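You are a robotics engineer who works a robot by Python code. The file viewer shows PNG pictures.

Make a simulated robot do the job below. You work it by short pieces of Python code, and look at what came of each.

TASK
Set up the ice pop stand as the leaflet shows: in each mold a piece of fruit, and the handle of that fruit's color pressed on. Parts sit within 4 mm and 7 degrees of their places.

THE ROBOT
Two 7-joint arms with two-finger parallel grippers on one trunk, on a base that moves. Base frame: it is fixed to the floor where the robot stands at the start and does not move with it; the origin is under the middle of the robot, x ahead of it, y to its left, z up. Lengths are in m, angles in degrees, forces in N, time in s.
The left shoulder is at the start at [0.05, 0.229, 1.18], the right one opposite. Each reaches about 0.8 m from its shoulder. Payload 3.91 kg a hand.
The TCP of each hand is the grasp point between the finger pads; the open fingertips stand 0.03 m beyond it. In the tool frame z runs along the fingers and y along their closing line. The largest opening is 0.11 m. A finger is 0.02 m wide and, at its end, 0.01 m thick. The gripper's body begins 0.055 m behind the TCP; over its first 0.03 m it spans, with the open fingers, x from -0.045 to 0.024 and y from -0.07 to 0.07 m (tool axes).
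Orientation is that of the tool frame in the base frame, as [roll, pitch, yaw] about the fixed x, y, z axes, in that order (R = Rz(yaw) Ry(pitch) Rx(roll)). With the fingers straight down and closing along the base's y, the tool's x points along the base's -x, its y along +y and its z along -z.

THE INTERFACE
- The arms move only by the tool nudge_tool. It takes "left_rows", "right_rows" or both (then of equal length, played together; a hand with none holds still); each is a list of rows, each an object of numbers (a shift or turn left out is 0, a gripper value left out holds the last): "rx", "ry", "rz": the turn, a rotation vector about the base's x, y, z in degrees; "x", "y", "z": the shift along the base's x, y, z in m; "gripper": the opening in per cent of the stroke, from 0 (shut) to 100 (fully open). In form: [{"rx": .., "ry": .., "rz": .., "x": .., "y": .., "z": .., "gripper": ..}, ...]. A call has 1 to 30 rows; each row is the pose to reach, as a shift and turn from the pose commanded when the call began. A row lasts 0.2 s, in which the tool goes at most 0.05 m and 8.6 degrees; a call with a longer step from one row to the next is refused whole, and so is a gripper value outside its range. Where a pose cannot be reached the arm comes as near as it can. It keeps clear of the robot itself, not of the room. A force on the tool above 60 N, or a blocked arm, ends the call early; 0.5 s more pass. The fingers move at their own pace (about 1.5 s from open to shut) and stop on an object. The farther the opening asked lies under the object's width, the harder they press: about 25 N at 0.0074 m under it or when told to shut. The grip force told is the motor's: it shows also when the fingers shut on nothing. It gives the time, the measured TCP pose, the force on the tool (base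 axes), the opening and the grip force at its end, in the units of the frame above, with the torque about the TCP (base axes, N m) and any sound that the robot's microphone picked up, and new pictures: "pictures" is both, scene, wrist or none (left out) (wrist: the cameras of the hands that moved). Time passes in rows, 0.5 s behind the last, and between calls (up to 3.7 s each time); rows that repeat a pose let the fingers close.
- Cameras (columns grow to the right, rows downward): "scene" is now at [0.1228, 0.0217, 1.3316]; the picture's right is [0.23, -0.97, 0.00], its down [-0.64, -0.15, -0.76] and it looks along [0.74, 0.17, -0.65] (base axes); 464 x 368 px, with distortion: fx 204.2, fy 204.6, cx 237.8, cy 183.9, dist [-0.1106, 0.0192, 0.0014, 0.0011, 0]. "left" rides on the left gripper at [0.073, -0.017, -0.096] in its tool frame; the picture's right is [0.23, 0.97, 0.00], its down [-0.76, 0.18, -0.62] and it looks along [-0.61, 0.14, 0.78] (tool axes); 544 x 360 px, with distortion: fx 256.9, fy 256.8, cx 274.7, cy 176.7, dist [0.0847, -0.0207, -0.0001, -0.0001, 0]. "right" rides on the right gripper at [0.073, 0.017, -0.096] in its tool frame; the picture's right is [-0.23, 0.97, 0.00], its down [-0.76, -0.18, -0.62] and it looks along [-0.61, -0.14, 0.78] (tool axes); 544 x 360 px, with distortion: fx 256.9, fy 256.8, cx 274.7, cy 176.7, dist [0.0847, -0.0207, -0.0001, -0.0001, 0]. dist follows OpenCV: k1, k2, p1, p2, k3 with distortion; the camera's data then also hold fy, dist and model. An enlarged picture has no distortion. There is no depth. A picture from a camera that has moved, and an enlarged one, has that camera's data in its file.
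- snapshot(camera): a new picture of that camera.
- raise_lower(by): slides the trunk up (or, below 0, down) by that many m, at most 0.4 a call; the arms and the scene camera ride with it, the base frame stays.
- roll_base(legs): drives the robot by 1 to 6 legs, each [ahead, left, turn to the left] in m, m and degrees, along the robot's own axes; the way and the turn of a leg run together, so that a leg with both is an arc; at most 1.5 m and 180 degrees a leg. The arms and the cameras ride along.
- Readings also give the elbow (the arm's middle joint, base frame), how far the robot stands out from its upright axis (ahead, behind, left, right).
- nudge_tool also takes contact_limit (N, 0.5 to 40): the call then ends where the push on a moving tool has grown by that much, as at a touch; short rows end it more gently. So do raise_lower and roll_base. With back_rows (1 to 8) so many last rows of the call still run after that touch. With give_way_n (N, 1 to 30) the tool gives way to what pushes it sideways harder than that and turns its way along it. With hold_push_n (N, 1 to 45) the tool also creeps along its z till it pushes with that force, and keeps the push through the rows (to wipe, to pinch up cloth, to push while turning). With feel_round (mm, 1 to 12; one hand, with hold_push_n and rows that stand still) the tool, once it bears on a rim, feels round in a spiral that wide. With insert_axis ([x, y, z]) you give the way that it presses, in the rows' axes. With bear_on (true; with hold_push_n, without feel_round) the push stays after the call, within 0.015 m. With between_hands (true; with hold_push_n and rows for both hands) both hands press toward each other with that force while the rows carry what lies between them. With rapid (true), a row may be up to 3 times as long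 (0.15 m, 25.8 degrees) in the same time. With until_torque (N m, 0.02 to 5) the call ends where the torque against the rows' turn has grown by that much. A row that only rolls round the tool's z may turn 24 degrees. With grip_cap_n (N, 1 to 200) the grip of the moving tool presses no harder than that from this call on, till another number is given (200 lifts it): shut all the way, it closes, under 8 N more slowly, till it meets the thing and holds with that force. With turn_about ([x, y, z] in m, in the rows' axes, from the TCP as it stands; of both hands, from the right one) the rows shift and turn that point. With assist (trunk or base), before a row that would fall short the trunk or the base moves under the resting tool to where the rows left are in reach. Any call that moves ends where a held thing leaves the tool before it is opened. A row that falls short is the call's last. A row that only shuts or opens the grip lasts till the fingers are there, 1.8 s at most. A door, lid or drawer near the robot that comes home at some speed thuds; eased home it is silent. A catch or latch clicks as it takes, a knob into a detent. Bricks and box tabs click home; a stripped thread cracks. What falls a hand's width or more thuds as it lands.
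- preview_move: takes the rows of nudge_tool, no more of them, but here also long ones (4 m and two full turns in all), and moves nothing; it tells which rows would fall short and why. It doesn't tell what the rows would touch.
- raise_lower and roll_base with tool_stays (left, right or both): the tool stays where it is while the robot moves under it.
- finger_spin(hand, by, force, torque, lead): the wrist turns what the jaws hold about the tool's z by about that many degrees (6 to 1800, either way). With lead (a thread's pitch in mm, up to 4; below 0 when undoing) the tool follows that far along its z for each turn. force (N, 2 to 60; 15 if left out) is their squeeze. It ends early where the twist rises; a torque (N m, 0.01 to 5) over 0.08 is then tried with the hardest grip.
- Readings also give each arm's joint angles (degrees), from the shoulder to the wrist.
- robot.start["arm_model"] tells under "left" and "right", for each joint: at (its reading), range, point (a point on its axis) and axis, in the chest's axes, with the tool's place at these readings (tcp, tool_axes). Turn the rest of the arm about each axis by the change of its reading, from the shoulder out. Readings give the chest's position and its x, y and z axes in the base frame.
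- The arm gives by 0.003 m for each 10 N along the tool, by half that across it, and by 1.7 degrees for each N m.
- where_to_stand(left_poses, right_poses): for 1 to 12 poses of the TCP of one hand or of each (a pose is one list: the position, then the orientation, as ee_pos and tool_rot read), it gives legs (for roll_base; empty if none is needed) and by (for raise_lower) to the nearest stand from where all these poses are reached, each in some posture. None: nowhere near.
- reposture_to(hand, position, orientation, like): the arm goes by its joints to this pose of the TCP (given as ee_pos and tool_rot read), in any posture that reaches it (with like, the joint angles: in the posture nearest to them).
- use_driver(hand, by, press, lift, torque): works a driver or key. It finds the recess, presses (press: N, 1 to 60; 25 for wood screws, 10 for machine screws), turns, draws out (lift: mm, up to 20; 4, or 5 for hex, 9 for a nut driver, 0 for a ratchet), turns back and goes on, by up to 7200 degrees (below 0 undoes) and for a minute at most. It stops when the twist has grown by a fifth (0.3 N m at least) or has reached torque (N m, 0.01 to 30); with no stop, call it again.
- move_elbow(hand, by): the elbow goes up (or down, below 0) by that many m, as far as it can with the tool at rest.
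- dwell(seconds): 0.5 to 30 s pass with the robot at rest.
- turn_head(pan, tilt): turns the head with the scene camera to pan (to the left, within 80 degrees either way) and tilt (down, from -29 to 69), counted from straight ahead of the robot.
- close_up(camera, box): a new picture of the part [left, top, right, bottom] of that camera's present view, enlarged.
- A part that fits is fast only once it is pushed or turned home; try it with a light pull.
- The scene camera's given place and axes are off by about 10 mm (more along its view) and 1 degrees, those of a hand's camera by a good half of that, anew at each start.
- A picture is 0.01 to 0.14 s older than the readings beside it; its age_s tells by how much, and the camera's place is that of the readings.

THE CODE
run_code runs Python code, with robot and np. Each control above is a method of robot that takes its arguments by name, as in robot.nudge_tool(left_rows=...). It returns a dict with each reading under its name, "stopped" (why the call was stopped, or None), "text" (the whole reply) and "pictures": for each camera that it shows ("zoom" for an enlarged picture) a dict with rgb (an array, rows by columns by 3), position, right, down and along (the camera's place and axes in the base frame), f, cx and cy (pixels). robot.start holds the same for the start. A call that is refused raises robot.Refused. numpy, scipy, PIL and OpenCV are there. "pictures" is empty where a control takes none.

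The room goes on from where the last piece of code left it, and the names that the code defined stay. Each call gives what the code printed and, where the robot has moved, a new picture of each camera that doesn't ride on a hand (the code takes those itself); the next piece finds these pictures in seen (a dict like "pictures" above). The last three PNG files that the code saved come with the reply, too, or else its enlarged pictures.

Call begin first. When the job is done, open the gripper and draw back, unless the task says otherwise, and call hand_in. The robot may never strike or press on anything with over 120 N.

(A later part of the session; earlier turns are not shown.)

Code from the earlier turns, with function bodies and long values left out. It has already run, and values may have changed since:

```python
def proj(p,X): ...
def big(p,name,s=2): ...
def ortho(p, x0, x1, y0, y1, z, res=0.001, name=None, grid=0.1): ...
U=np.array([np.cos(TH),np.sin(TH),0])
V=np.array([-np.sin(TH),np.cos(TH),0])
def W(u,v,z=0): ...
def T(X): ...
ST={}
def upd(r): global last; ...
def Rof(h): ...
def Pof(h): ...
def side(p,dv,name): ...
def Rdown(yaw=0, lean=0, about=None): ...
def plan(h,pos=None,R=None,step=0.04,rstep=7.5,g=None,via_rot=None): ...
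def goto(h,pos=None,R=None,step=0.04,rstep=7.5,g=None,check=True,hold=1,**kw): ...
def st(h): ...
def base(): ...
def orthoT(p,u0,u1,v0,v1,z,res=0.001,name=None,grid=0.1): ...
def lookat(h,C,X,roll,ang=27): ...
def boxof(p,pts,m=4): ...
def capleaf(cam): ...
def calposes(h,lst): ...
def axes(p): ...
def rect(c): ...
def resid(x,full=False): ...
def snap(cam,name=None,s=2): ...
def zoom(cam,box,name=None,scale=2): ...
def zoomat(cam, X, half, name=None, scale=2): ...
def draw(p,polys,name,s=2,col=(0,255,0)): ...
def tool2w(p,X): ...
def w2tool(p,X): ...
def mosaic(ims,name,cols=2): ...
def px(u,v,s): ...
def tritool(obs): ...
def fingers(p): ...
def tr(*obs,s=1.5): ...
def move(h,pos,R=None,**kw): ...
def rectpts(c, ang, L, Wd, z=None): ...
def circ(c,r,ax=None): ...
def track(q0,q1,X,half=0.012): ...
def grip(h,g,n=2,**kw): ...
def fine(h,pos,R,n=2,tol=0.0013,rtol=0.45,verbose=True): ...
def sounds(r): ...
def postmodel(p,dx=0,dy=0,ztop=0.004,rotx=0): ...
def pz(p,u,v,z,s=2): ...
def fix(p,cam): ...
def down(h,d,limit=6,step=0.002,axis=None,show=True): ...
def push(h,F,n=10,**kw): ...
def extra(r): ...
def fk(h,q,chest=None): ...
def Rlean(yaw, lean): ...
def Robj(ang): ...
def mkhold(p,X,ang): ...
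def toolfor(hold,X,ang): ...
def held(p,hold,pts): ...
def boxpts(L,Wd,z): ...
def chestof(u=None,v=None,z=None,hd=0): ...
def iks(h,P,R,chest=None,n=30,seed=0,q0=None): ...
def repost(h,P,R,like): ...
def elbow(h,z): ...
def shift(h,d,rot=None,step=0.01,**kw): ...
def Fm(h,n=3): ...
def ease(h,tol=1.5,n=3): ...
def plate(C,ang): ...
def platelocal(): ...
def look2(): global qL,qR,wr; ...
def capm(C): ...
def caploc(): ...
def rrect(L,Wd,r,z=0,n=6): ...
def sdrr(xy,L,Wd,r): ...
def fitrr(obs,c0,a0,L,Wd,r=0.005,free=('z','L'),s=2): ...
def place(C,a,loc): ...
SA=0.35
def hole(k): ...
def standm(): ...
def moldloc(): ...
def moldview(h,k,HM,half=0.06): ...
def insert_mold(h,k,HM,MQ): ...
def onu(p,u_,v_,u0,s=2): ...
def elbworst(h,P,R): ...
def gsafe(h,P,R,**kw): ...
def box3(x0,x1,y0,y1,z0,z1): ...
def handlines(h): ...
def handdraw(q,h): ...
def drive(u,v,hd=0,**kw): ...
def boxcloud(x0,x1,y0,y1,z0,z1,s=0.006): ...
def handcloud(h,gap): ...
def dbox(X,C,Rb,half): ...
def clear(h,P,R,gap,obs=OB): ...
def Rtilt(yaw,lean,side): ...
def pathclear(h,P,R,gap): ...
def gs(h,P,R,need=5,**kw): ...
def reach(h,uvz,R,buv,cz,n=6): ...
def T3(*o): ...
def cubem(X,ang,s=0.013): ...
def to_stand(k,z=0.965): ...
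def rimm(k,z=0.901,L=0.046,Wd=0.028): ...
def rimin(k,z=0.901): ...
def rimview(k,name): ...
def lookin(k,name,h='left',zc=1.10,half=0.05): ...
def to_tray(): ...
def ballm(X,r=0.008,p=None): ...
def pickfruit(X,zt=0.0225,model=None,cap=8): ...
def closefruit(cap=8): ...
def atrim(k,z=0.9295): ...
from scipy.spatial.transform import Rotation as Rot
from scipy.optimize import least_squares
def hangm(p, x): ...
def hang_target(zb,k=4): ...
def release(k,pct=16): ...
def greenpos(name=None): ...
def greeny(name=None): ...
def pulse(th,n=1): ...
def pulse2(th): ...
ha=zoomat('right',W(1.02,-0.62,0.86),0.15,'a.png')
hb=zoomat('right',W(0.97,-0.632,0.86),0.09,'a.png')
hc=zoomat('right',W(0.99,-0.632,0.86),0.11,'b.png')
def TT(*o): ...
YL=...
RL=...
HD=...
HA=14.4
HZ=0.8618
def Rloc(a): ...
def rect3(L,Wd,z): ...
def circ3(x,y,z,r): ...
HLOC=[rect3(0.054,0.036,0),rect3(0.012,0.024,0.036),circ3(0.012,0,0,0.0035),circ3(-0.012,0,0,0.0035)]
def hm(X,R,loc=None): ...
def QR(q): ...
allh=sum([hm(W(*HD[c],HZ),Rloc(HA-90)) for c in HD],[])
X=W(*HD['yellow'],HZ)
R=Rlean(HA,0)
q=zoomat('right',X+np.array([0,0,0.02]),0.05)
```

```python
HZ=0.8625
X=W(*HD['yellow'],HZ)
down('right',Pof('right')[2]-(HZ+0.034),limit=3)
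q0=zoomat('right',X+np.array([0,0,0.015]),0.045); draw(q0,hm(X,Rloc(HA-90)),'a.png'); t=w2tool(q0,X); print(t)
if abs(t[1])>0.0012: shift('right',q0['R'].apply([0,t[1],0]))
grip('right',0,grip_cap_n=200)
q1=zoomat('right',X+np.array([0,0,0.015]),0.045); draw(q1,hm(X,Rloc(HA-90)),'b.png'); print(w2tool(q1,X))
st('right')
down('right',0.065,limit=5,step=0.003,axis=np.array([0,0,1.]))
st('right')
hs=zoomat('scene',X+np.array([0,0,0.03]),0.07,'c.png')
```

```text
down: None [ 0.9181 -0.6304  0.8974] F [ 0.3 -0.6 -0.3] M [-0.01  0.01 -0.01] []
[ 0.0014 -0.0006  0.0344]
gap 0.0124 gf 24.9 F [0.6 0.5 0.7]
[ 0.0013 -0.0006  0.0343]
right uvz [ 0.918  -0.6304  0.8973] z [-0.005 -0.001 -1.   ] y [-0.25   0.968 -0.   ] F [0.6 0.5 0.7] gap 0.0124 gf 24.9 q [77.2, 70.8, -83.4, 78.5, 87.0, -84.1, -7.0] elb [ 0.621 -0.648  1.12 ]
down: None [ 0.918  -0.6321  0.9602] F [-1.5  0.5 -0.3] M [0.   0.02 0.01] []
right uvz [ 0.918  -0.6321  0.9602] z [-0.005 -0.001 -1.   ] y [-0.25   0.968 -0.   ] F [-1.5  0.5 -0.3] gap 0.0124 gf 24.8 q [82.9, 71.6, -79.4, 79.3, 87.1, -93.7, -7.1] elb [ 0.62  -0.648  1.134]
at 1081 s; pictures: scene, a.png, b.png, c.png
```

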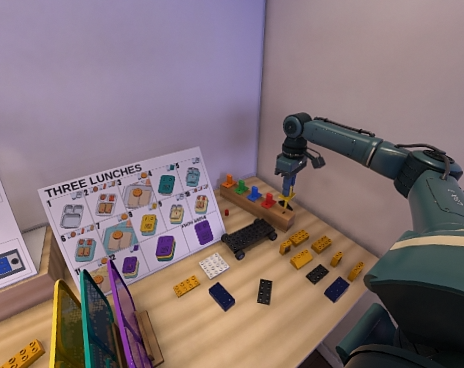

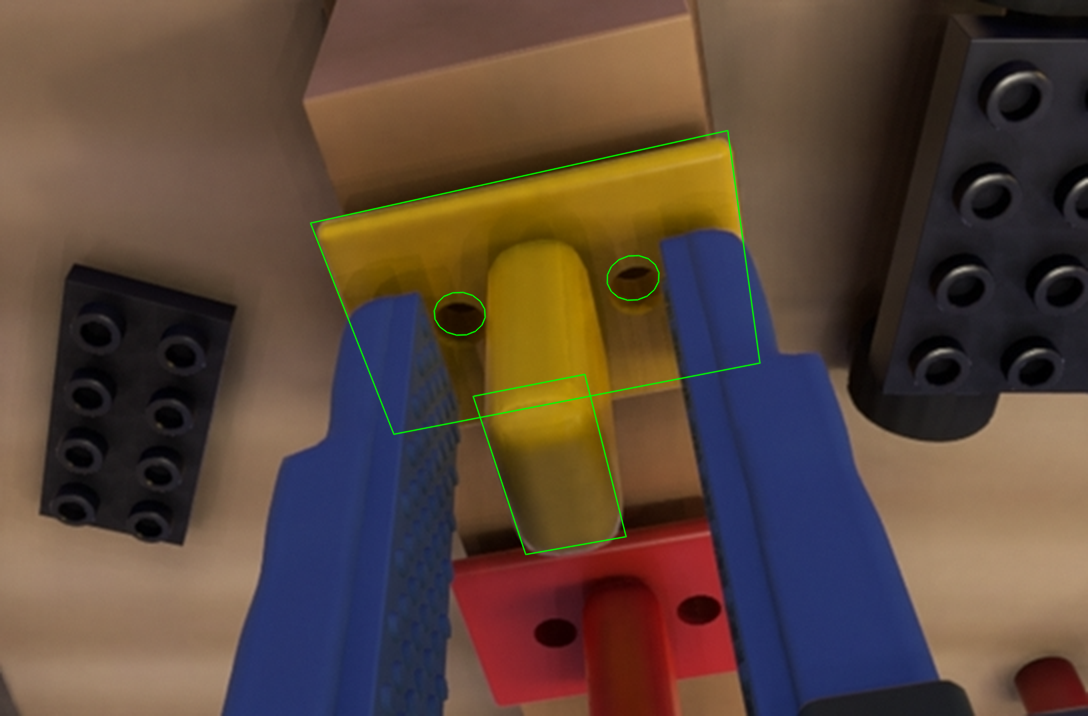

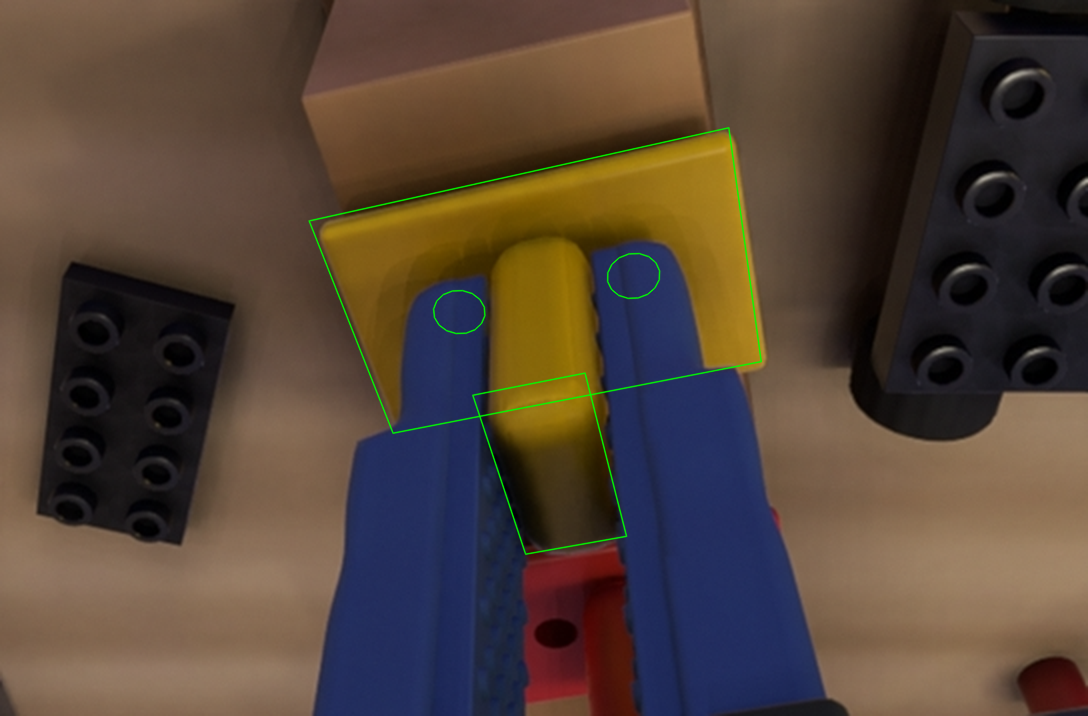

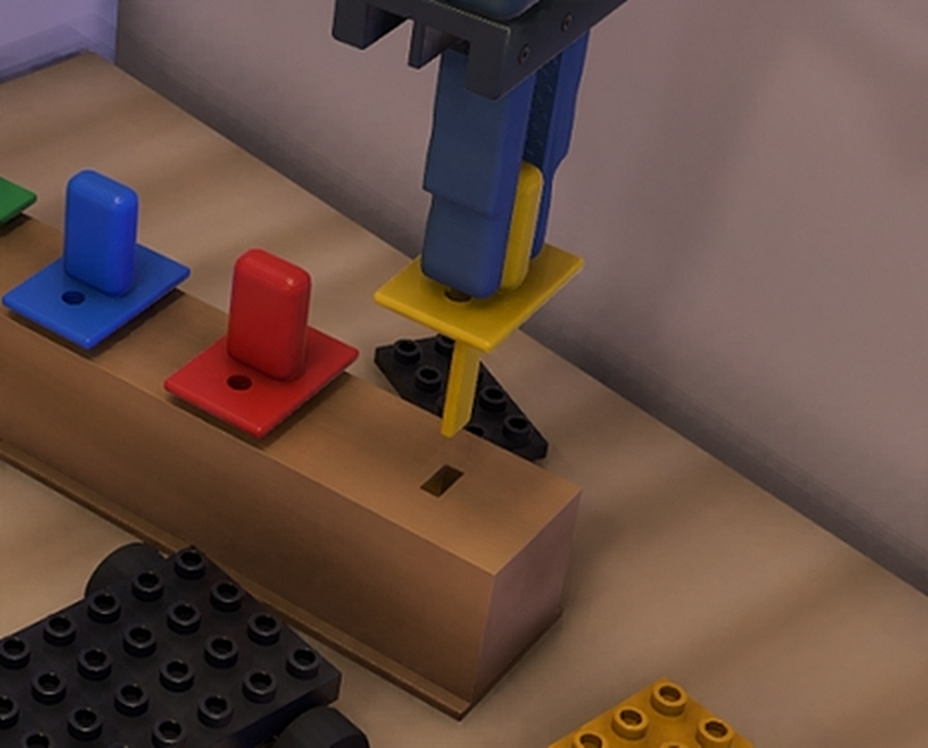

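```python
def leave_rack():
    R=Rof('right')
    shift('right',np.array([0,0,0.04]),step=0.02)
    gs('right',W(0.90,-0.50,1.03),Rlean(10,5),need=-99)
    b=T(np.array([*ST['robot x, y, heading'][:2],0]))
    gs('right',W(b[0]+0.38,b[1]-0.10,1.07),Rdown(10),need=-99)
    drive(0.27,b[1],0)
    upd(robot.raise_lower(by=1.205-ST['chest position'][2])); base()
    drive(0.265,0.335,0)
leave_rack()
goto('right',W(0.655,0.27,1.10),Rdown(90))
st('right');st('left')
upd(robot.turn_head(pan=0,tilt=40))
q=zoomat('right',Pof('right')+np.array([0,0,-0.034]),0.045,'a.png')
hs=zoomat('scene',Pof('right')+np.array([0,0,-0.05]),0.06,'b.png')
```

```text
{'leaflet': 161, 'handles': 86, 'wall': 278, 'side': 79}
reach 0.412 worst elbow v -0.653
err [ 0.0011 -0.0028  0.0055]
right uvz [ 0.9011 -0.5028  1.0355] z [ 0.086  0.013 -0.996] y [-0.172  0.985 -0.002] F [-0.1 -0.3 -1.4] gap 0.0124 gf 25.3 q [86.5, 69.3, -72.2, 102.4, 89.8, -99.9, 22.7] elb [ 0.63  -0.646  1.15 ]
{'leaflet': 164, 'handles': 155, 'wall': 301, 'side': 207}
reach 0.368 worst elbow v -0.648
err [-0.0001  0.0015 -0.004 ]
right uvz [ 0.8307 -0.2332  1.066 ] z [ 0.001  0.004 -1.   ] y [-0.172  0.985  0.003] F [ 0.7 -0.3 -0.3] gap 0.0124 gf 24.8 q [99.1, 34.0, -79.7, 113.7, 103.3, -100.7, 71.7] elb [ 0.767 -0.52   1.197]
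base uv [ 0.2769 -0.1359] hd 0.4 chest z 1.1487 out [0.423, 0.295, 0.544, 0.448]
base uv [ 0.2763 -0.1359] hd 0.4 chest z 1.204 out [0.423, 0.295, 0.544, 0.448]
base uv [0.2679 0.3497] hd 0.1 chest z 1.2052 out [0.423, 0.295, 0.544, 0.448]
right uvz [0.6546 0.27   1.1011] z [-0.002 -0.    -1.   ] y [-1.    -0.     0.002] F [-0.4  0.3  0.2] gap 0.0124 gf 24.8 q [96.5, 29.7, -80.7, 110.5, 99.9, -99.7, -7.9] elb [ 0.594 -0.019  1.238]
left uvz [0.6371 0.5744 1.1195] z [ 0.002  0.002 -1.   ] y [-0.002  1.     0.002] F [ 0.6 -0.3 -0.3] gap 0.0667 gf 0.0 q [108.9, 58.8, -90.2, 120.7, 106.6, -98.7, 63.2] elb [0.486 0.83  1.262]
at 1098 s; pictures: scene, a.png, b.png
```

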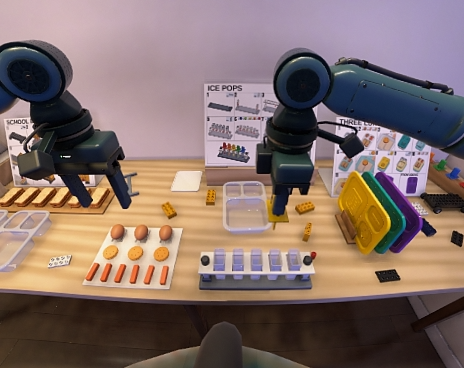

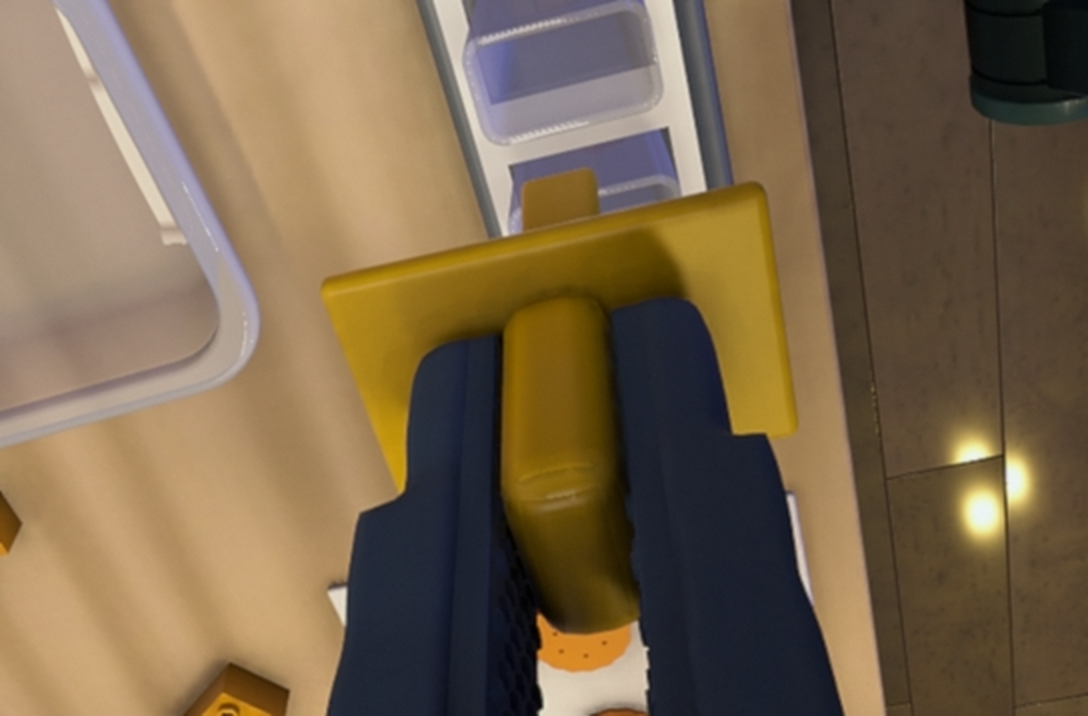

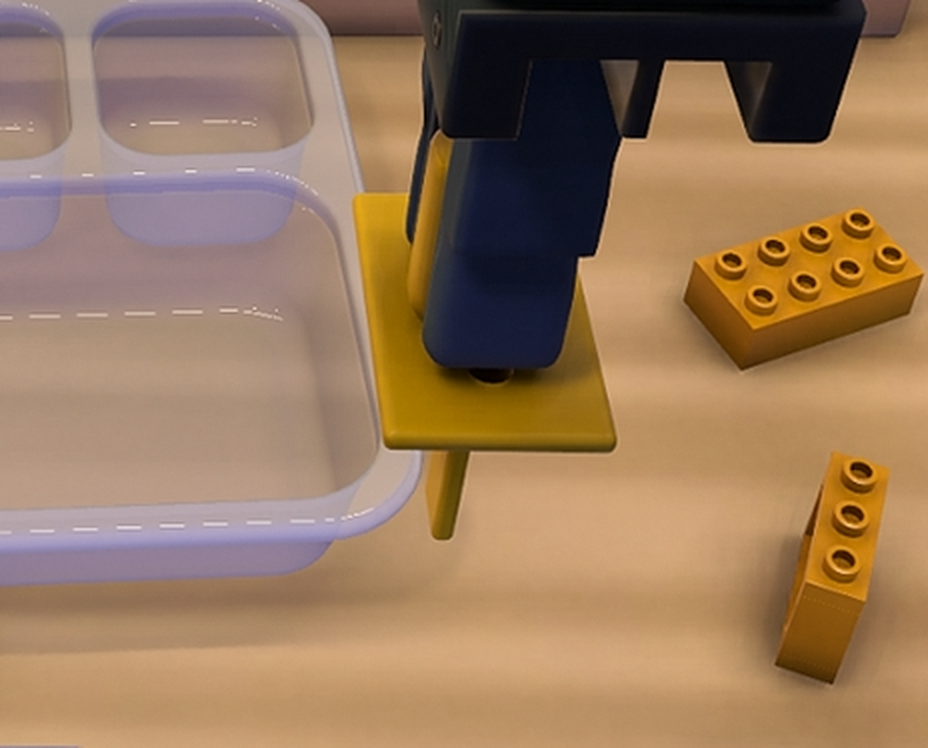

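```python
goto('left',W(0.67,0.50,1.06),Rdown(-60))
goto('left',W(0.67,0.44,1.02),Rlean(-90,52))
st('left')
Xl=Pof('right')+np.array([0,0,-0.0343])
ql=zoomat('left',Xl+np.array([0,0,-0.015]),0.05,'a.png')
print(T(ql['position']))
```

```text
left uvz [0.6698 0.4392 1.0226] z [-0.004 -0.789 -0.614] y [ 1.     0.001 -0.009] F [ 0.  -0.6  0. ] gap 0.0667 gf 0.0 q [70.1, 58.2, -79.2, 115.6, 114.0, -47.9, -47.5] elb [0.489 0.828 1.147]
[0.6539 0.5561 1.0245]
at 1102 s; pictures: scene, a.png
```

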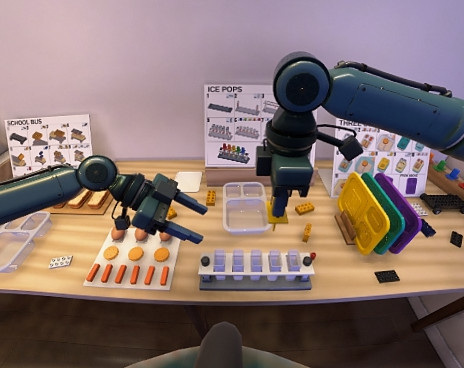

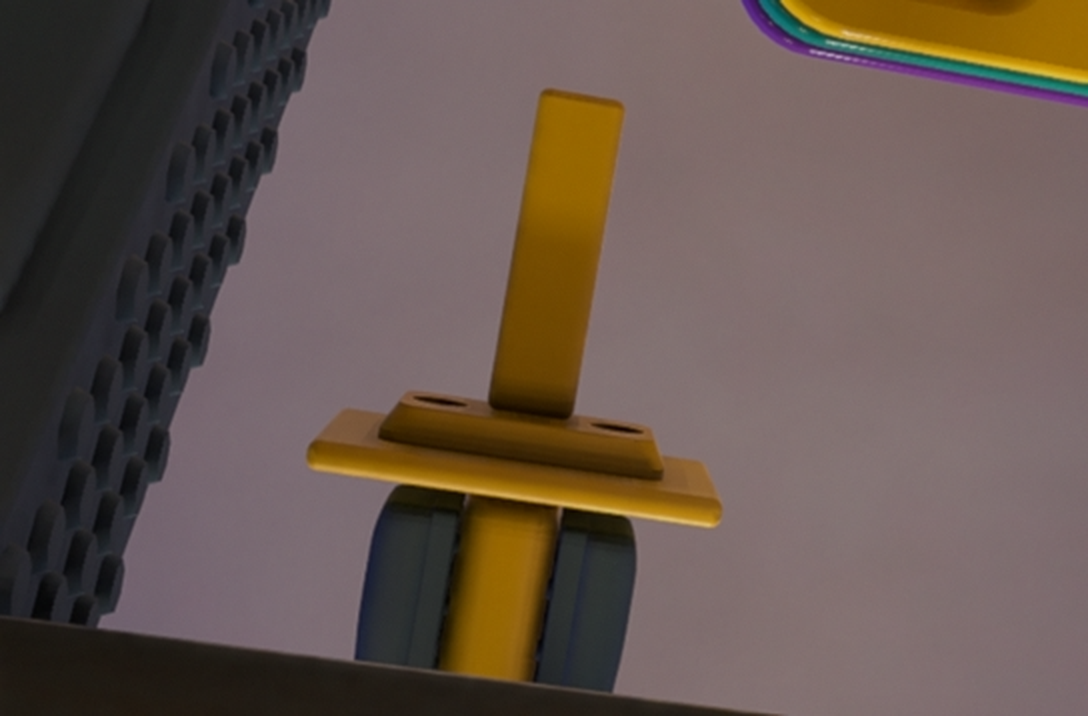

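```python
goto('left',W(0.67,0.50,1.02),Rlean(-90,35))
HLOC=[rect3(0.054,0.036,0),rect3(0.012,0.024,0.036),rect3(0.012,0.003,-0.053)]
def hpose(q,H): return q['tcp']+q['R'].apply(H[0]), q['R']*H[1]
def fit_h(q,H,obs):
    # obs: list of (local xyz, px, py) in 2x picture
    def f(x):
        X,R=hpose(q,(H[0]+x[:3],Rot.from_rotvec(x[3:])*H[1]))
        r=[]
        for L,px,py in obs:
            r+=list((np.ravel(proj(q,X+R.apply(L)))*2-np.array([px,py]))/2.5)
        return np.array(r+list(x[:3]/np.array([0.001,0.001,0.0007]))+list(np.degrees(x[3:])/np.array([0.7,0.7,0.7])))
    s=least_squares(f,np.zeros(6)); print('fit',np.round(s.x[:3]*1000,1),np.round(np.degrees(s.x[3:]),1),np.round(s.fun[:-6]*2.5,1))
    return (H[0]+s.x[:3],Rot.from_rotvec(s.x[3:])*H[1])
H=(np.array([0.0008,0,0.0343]),q1['R'].inv()*Rloc(HA-90))
print(np.round(H[1].as_matrix(),3))
print(np.ravel(proj(q,hpose(q,H)[0]))*2)
def htool(H,k,zl):
    X=hole(k).copy(); X[2]=zl
    R=Rloc(SA)*H[1].inv()
    return X-R.apply(H[0]),R
def hview(H,k,name,half=0.05):
    q=zoomat('right',Pof('right')+Rof('right').apply(H[0])-np.array([0,0,0.01]),half)
    X,R=hpose(q,H)
    draw(q,hm(X,R)+[rimm(j) for j in range(1,6)]+[np.array(a) for a in standm()][:1],name)
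    e=T(X)-T(hole(k)); print('lid-hole',np.round(e[:2],4),'z',round(X[2],4),'rot',np.round(np.degrees((Rloc(SA).inv()*R).as_rotvec()),1))
    return q,e
P,R=htool(H,3,0.975)
move('right',P,R)
q,e=hview(H,3,'a.png')
```

```text
[[ 0.002 -1.     0.005]
 [-1.    -0.002 -0.002]
 [ 0.002 -0.005 -1.   ]]
[566.6998 356.1395]
lid-hole [0.0013 0.0023] z 0.9734 rot [-0.2  0.3  0.2]
at 1106 s; pictures: scene, a.png
```

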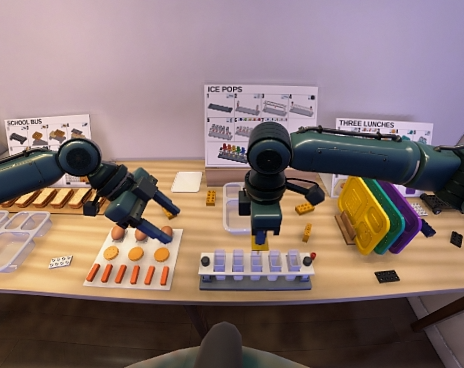

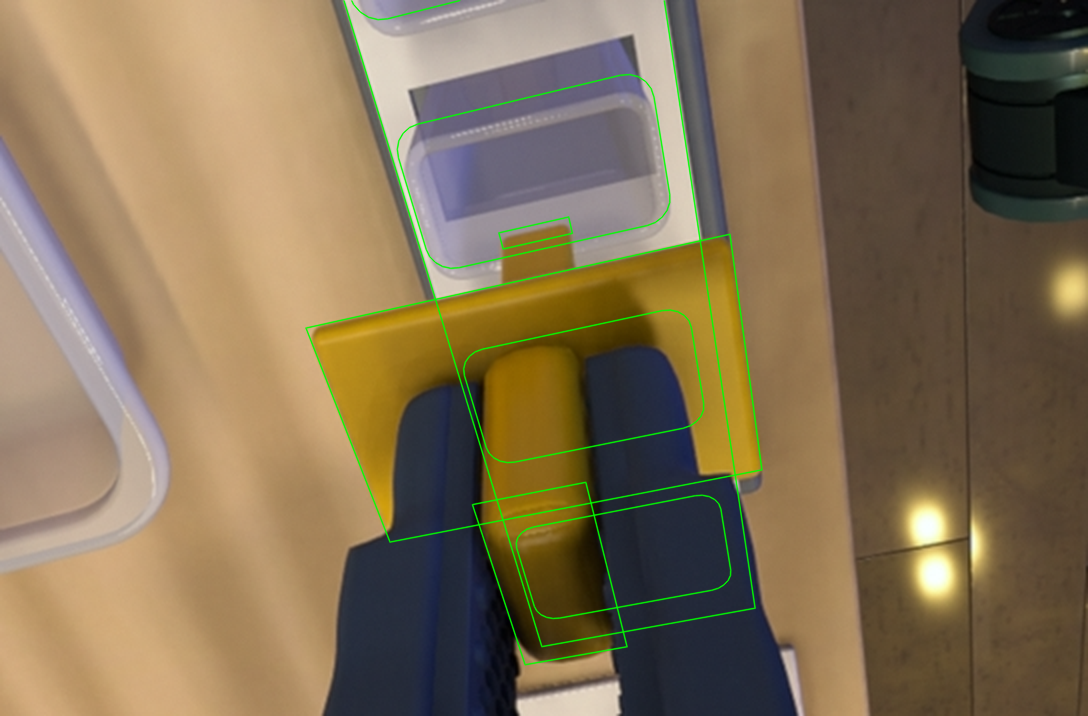

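```python
shift('right',-0.0007*U-0.0008*V)
down('right',0.9734-0.914,limit=3,step=0.003)
q,e=hview(H,3,'a.png')
ql=zoomat('left',hole(3)+np.array([0,0,0.03]),0.05)
X,R=hpose(q,H)
draw(ql,hm(X,R)+[rimm(3)],'b.png')
hs=zoomat('scene',hole(3)+np.array([0,0,0.03]),0.06,'c.png')
```

```text
down: None [0.6565 0.2951 0.948 ] F [ 0.1  1.3 -1.3] M [-0.03  0.    0.02] []
lid-hole [-0.0005  0.0012] z 0.9126 rot [-0.1  0.4  0.1]
at 1111 s; pictures: scene, a.png, b.png, c.png
```

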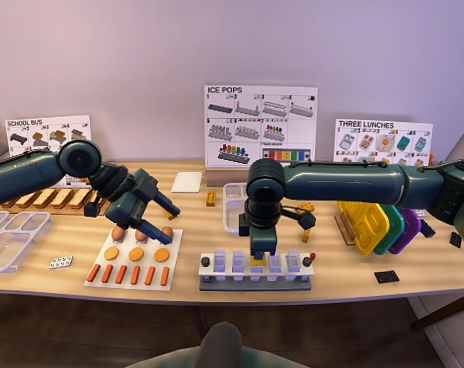

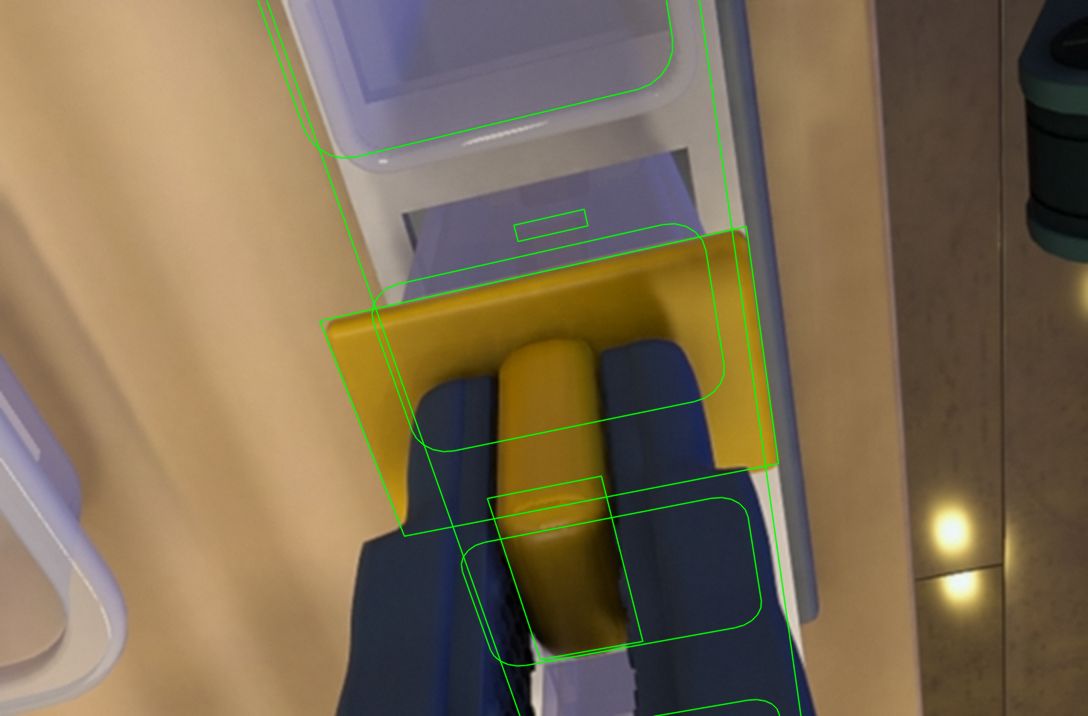

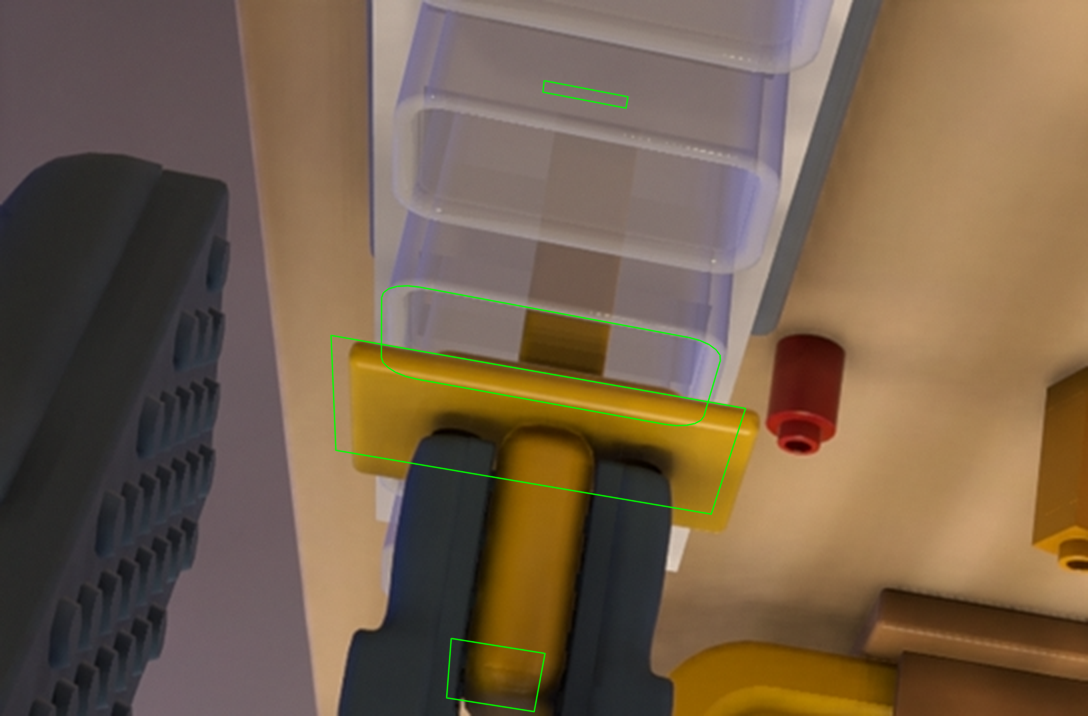

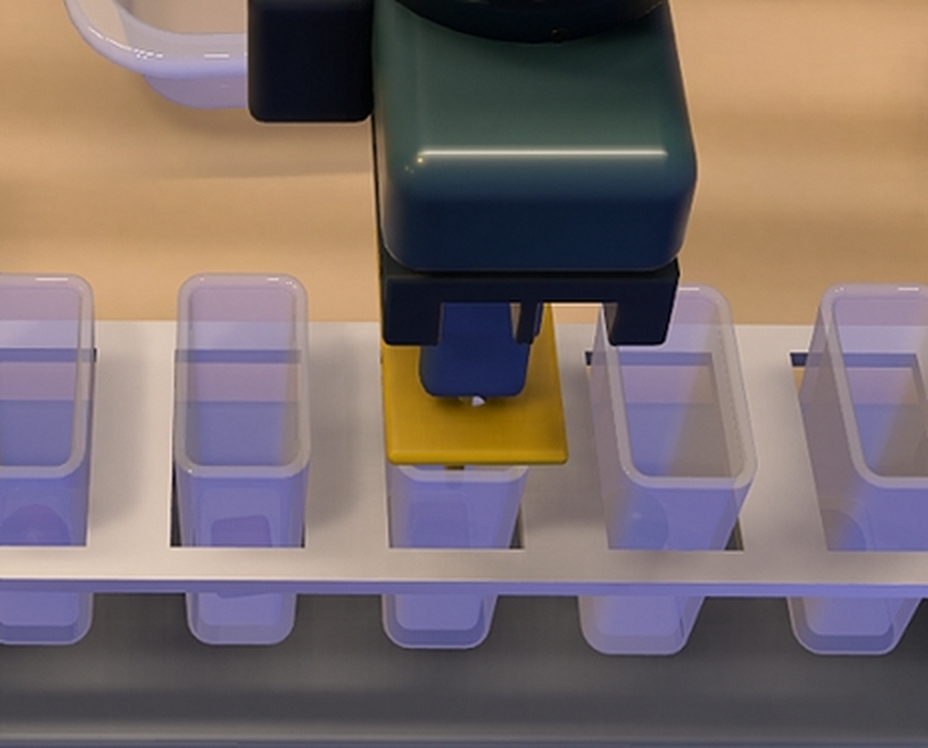

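```python
shift('right',0.0012*V)
ST.pop('heard',None)
down('right',0.014,limit=5,step=0.001)
print(ST.get('heard'))
q,e=hview(H,3,'a.png')
ql=zoomat('left',hole(3)+np.array([0,0,0.03]),0.05,'b.png')
st('right')
```

```text
down: stopped in row 14 (right hand): the force on the tool changed by as much as was asked; the commanded pose now lies on the row's line, as far along as the tool got [0.6554 0.2968 0.9371] F [ 0.3 -1.3  2. ] M [-0.01 -0.04 -0.01] ['heard: snap']
snap
lid-hole [-0.0006  0.0021] z 0.9023 rot [-0.2  0.3  0.1]
right uvz [0.6554 0.2968 0.9371] z [-0.003 -0.009 -1.   ] y [-1.    -0.01   0.003] F [ 0.3 -1.3  2. ] gap 0.0124 gf 24.9 q [80.6, 25.0, -94.7, 107.5, 79.4, -84.9, -7.3] elb [0.602 0.002 1.159]
at 1115 s; pictures: scene, a.png, b.png
```

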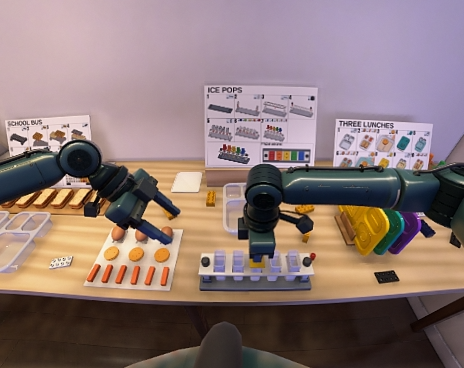

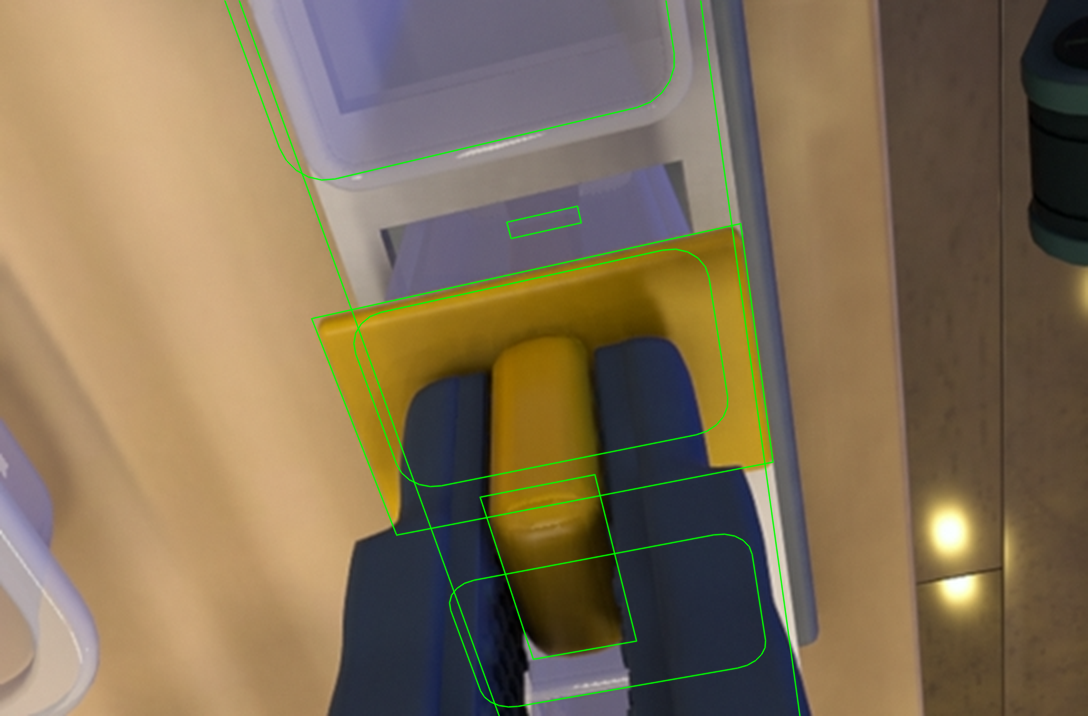

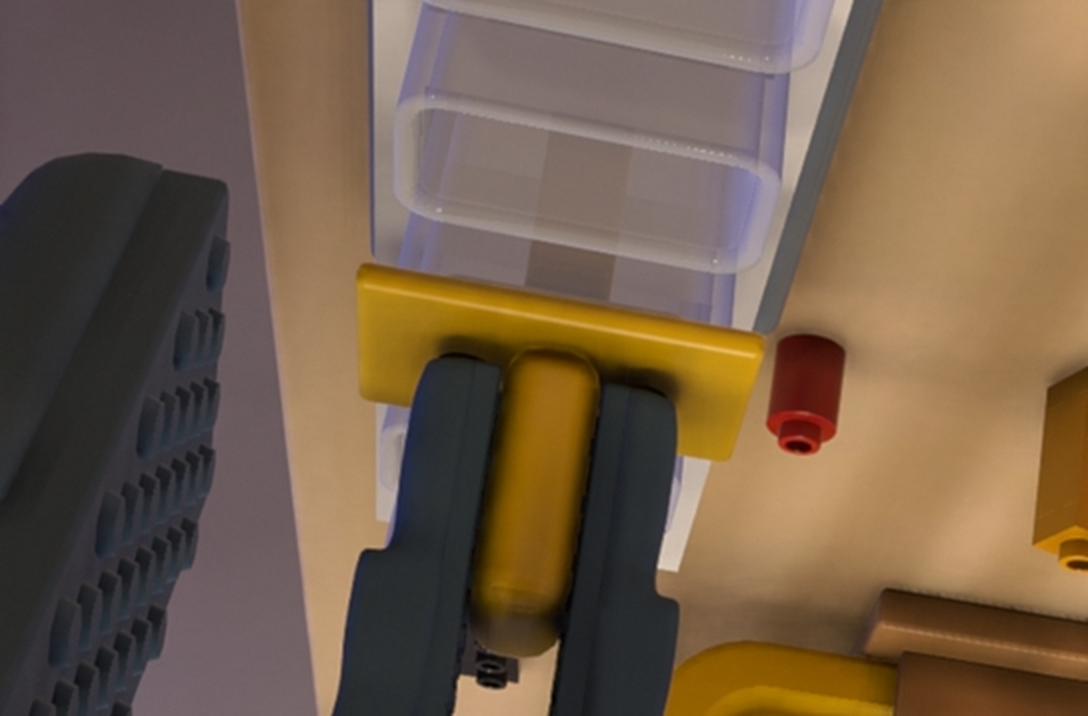

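```python
def finish_handle(k):
    z0=Pof('right')[2]
    ST.pop('heard',None)
    push('right',10,n=6,insert_axis=[0,0,-1])
    print('sank',round(z0-Pof('right')[2],4),ST.get('heard'),ST['right_ft_force'])
    ease('right')
    st('right')
    grip('right',27)
    down('right',0.045,limit=4,step=0.004,axis=np.array([0,0,1.]))
    st('right')
finish_handle(3)
shift('right',np.array([0,0,0.06]),step=0.02)
goto('right',W(0.645,0.27,1.10),Rdown(10))
hs=zoomat('scene',hole(3)+np.array([0,0,0.02]),0.13,'a.png')
ql=zoomat('left',hole(3)+np.array([0,0,0.03]),0.05,'b.png')
```

```text
push: None [0.6555 0.2967 0.9369] F [-0.1 -0.7  9. ] M [-0.01  0.03 -0.02] gap 0.0124
    ['stops so far: 3']
sank 0.0002 None [0.0, -0.7, 9.0]
 ease F [-1.2 -0.6  8.9] [0.6555 0.2967 0.9369]
 ease F [-1.2  1.3  4.2] [0.6555 0.2964 0.937 ]
 ease F [0.9 0.8 2.2] [0.6549 0.2967 0.937 ]
right uvz [0.6551 0.2966 0.937 ] z [-0.002 -0.007 -1.   ] y [-1.    -0.012  0.002] F [0.  0.3 3.1] gap 0.0124 gf 25.1 q [80.5, 25.1, -94.6, 107.7, 79.2, -84.9, -7.3] elb [0.599 0.001 1.16 ]
gap 0.0293 gf 0.0 F [0.3 0.2 0. ]
down: None [0.655  0.2964 0.9815] F [ 0.4  1.5 -0.5] M [-0.01  0.01  0.02] []
right uvz [0.655  0.2964 0.9815] z [-0.002 -0.007 -1.   ] y [-1.    -0.01   0.002] F [ 0.4  1.5 -0.5] gap 0.0293 gf 0.0 q [84.3, 25.5, -90.7, 109.3, 84.2, -89.1, -6.8] elb [ 0.605 -0.001  1.178]
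at 1127 s; pictures: scene, a.png, b.png
```

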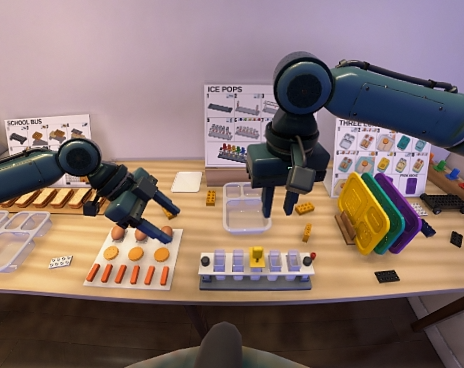

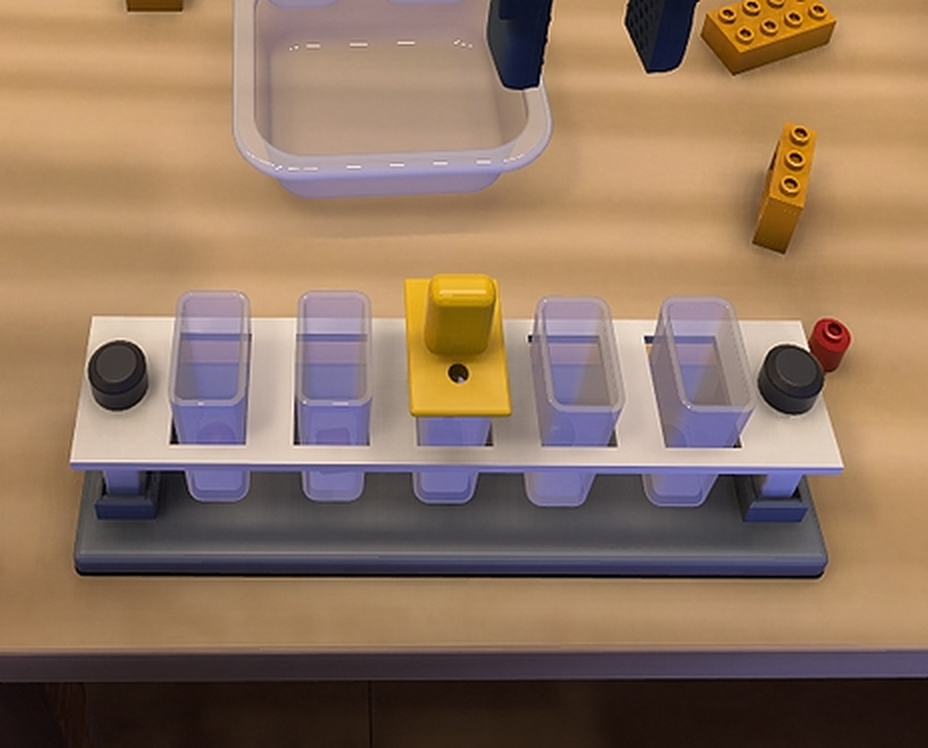

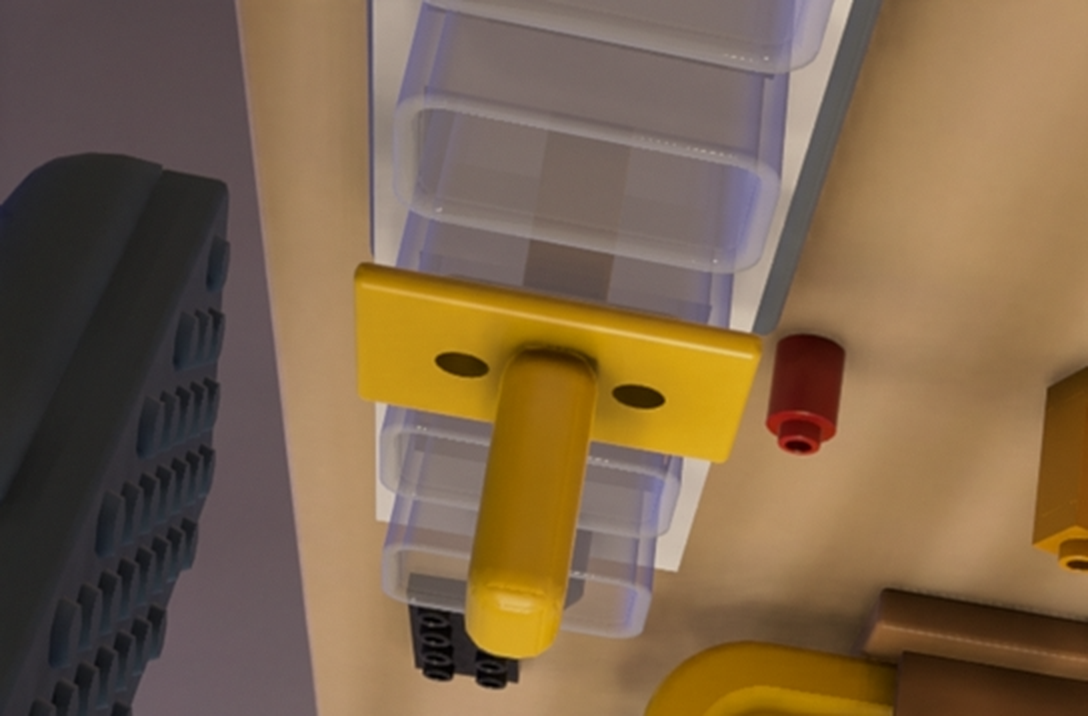

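```python
def to_rack(vb,ub=0.45):
    b=T(np.array([*ST['robot x, y, heading'][:2],0]))
    goto('left',W(b[0]+0.39,b[1]+0.18,1.16),Rdown(-60))
    goto('right',W(b[0]+0.38,b[1]-0.08,1.13),Rdown(10))
    drive(0.28,vb,0)
    upd(robot.raise_lower(by=1.14-ST['chest position'][2]))
    drive(ub,vb,0)
    st('left')
def hover_handle(c,lean):
    X=W(*HD[c],HZ); R=Rlean(HA,lean)
    # pad centre on the tab: point 18 mm over the lid lies at tool z=zt
    hz=0.0075+0.010*np.sin(np.radians(lean))        # height of the fingertip's middle over the lid
    G=X+np.array([0,0,0.021]); zt=0.027-(0.021-hz)/np.cos(np.radians(lean))
    P=G-R.apply([0,0,zt])
    return X,P,R
to_rack(-0.135)
X,P,R=hover_handle('red',0); print(T(P))
gs('right',W(0.90,-0.50,1.00),Rlean(10,5))
gs('right',P+np.array([0,0,0.065]),R)
move('right',P+np.array([0,0,0.036]),R)
q=zoomat('right',X+np.array([0,0,0.02]),0.05)
draw(q,hm(X,Rloc(HA-90))[:2],'a.png')
print(w2tool(q,X))
```

```text
err [-0.0035 -0.0017  0.0011]
base uv [ 0.2785 -0.1485] hd 0.1 chest z 1.2097 out [0.451, 0.295, 0.507, 0.429]
base uv [ 0.4482 -0.1358] hd 0.5 chest z 1.14 out [0.451, 0.295, 0.508, 0.429]
left uvz [0.8415 0.0534 1.0908] z [ 0.002 -0.001 -1.   ] y [0.864 0.503 0.002] F [-0.5 -0.6  0.4] gap 0.0667 gf 0.1 q [106.1, 47.8, -82.3, 112.8, 108.0, -103.6, 7.9] elb [0.712 0.312 1.205]
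[ 0.9804 -0.6156  0.897 ]
{'leaflet': 146, 'handles': 125, 'wall': 302, 'side': 210}
reach 0.41 worst elbow v -0.648
err [-0.0018  0.0024 -0.0008]
right uvz [ 0.8982 -0.4976  0.9992] z [ 0.082  0.018 -0.996] y [-0.176  0.984  0.003] F [-0.4  0.1  0.1] gap 0.0293 gf 0.1 q [91.0, 70.7, -82.6, 103.6, 90.5, -93.6, 23.0] elb [ 0.624 -0.651  1.143]
{'leaflet': 135, 'handles': 48, 'wall': 215, 'side': 95}
reach 0.542 worst elbow v -0.648
err [ 0.0036 -0.0026  0.0014]
right uvz [ 0.984  -0.6182  0.9634] z [ 0.004 -0.001 -1.   ] y [-0.25   0.968 -0.002] F [-0.3  0.4 -0.5] gap 0.0293 gf 0.0 q [87.6, 58.2, -83.1, 61.3, 86.5, -93.5, -11.3] elb [ 0.68  -0.615  1.136]
[ 0.0001 -0.0013  0.0709]
at 1142 s; pictures: scene, a.png
```

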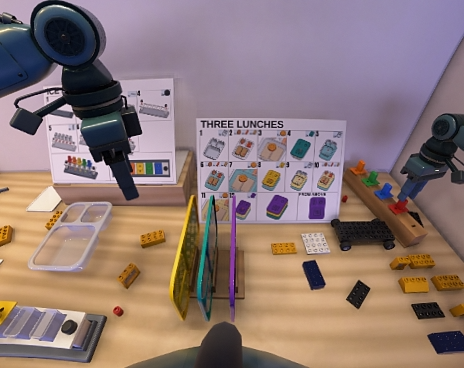

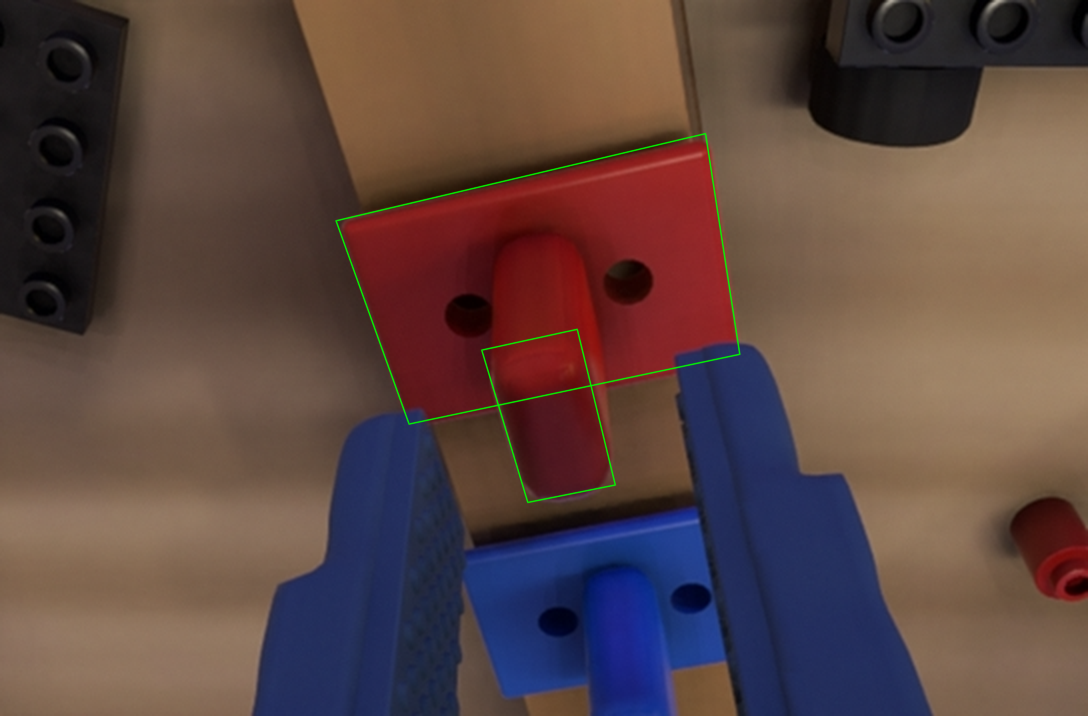

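```python
def take_handle(X,P):
    down('right',Pof('right')[2]-P[2],limit=3)
    q0=zoomat('right',X+np.array([0,0,0.015]),0.045); t=w2tool(q0,X); print(t)
    if abs(t[1])>0.0015: shift('right',q0['R'].apply([0,t[1],0]))
    q0=zoomat('right',X+np.array([0,0,0.015]),0.045); draw(q0,hm(X,Rloc(HA-90))[:2],'a.png')
    grip('right',0,grip_cap_n=200)
    q1=zoomat('right',X+np.array([0,0,0.015]),0.045)
    t=(w2tool(q1,X)+w2tool(q0,X))/2; t[1]=0
    H=(t,q1['R'].inv()*Rloc(HA-90))
    st('right')
    down('right',0.068,limit=5,step=0.003,axis=np.array([0,0,1.]))
    st('right')
    q=zoomat('right',Pof('right')+Rof('right').apply(H[0]),0.045)
    draw(q,hm(*hpose(q,H)),'b.png')
    zoomat('scene',X+np.array([0,0,0.03]),0.08,'c.png')
    return H,q
upd(robot.turn_head(pan=-35,tilt=32))
H,qh=take_handle(X,P)
```

```text
down: None [ 0.9798 -0.6153  0.8933] F [-0.9 -0.2  0.9] M [0.02 0.07 0.02] []
[-0.0007 -0.      0.03  ]
gap 0.0123 gf 25.3 F [ 0.3 -0.  -0.2]
right uvz [ 0.9798 -0.6152  0.8934] z [ 0.004 -0.003 -1.   ] y [-0.245  0.969 -0.003] F [ 0.3 -0.  -0.2] gap 0.0123 gf 25.3 q [80.4, 58.0, -85.5, 61.5, 87.1, -84.3, -10.7] elb [ 0.682 -0.614  1.113]
down: None [ 0.9809 -0.6151  0.9606] F [ 0.4 -0.6 -1.1] M [-0.03 -0.03  0.01] []
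right uvz [ 0.9809 -0.6151  0.9606] z [ 0.004 -0.003 -1.   ] y [-0.245  0.969 -0.003] F [ 0.4 -0.6 -1.1] gap 0.0123 gf 25.3 q [86.8, 58.8, -82.7, 63.0, 86.3, -93.2, -10.2] elb [ 0.68  -0.618  1.131]
at 1154 s; pictures: scene, a.png, b.png, c.png
```

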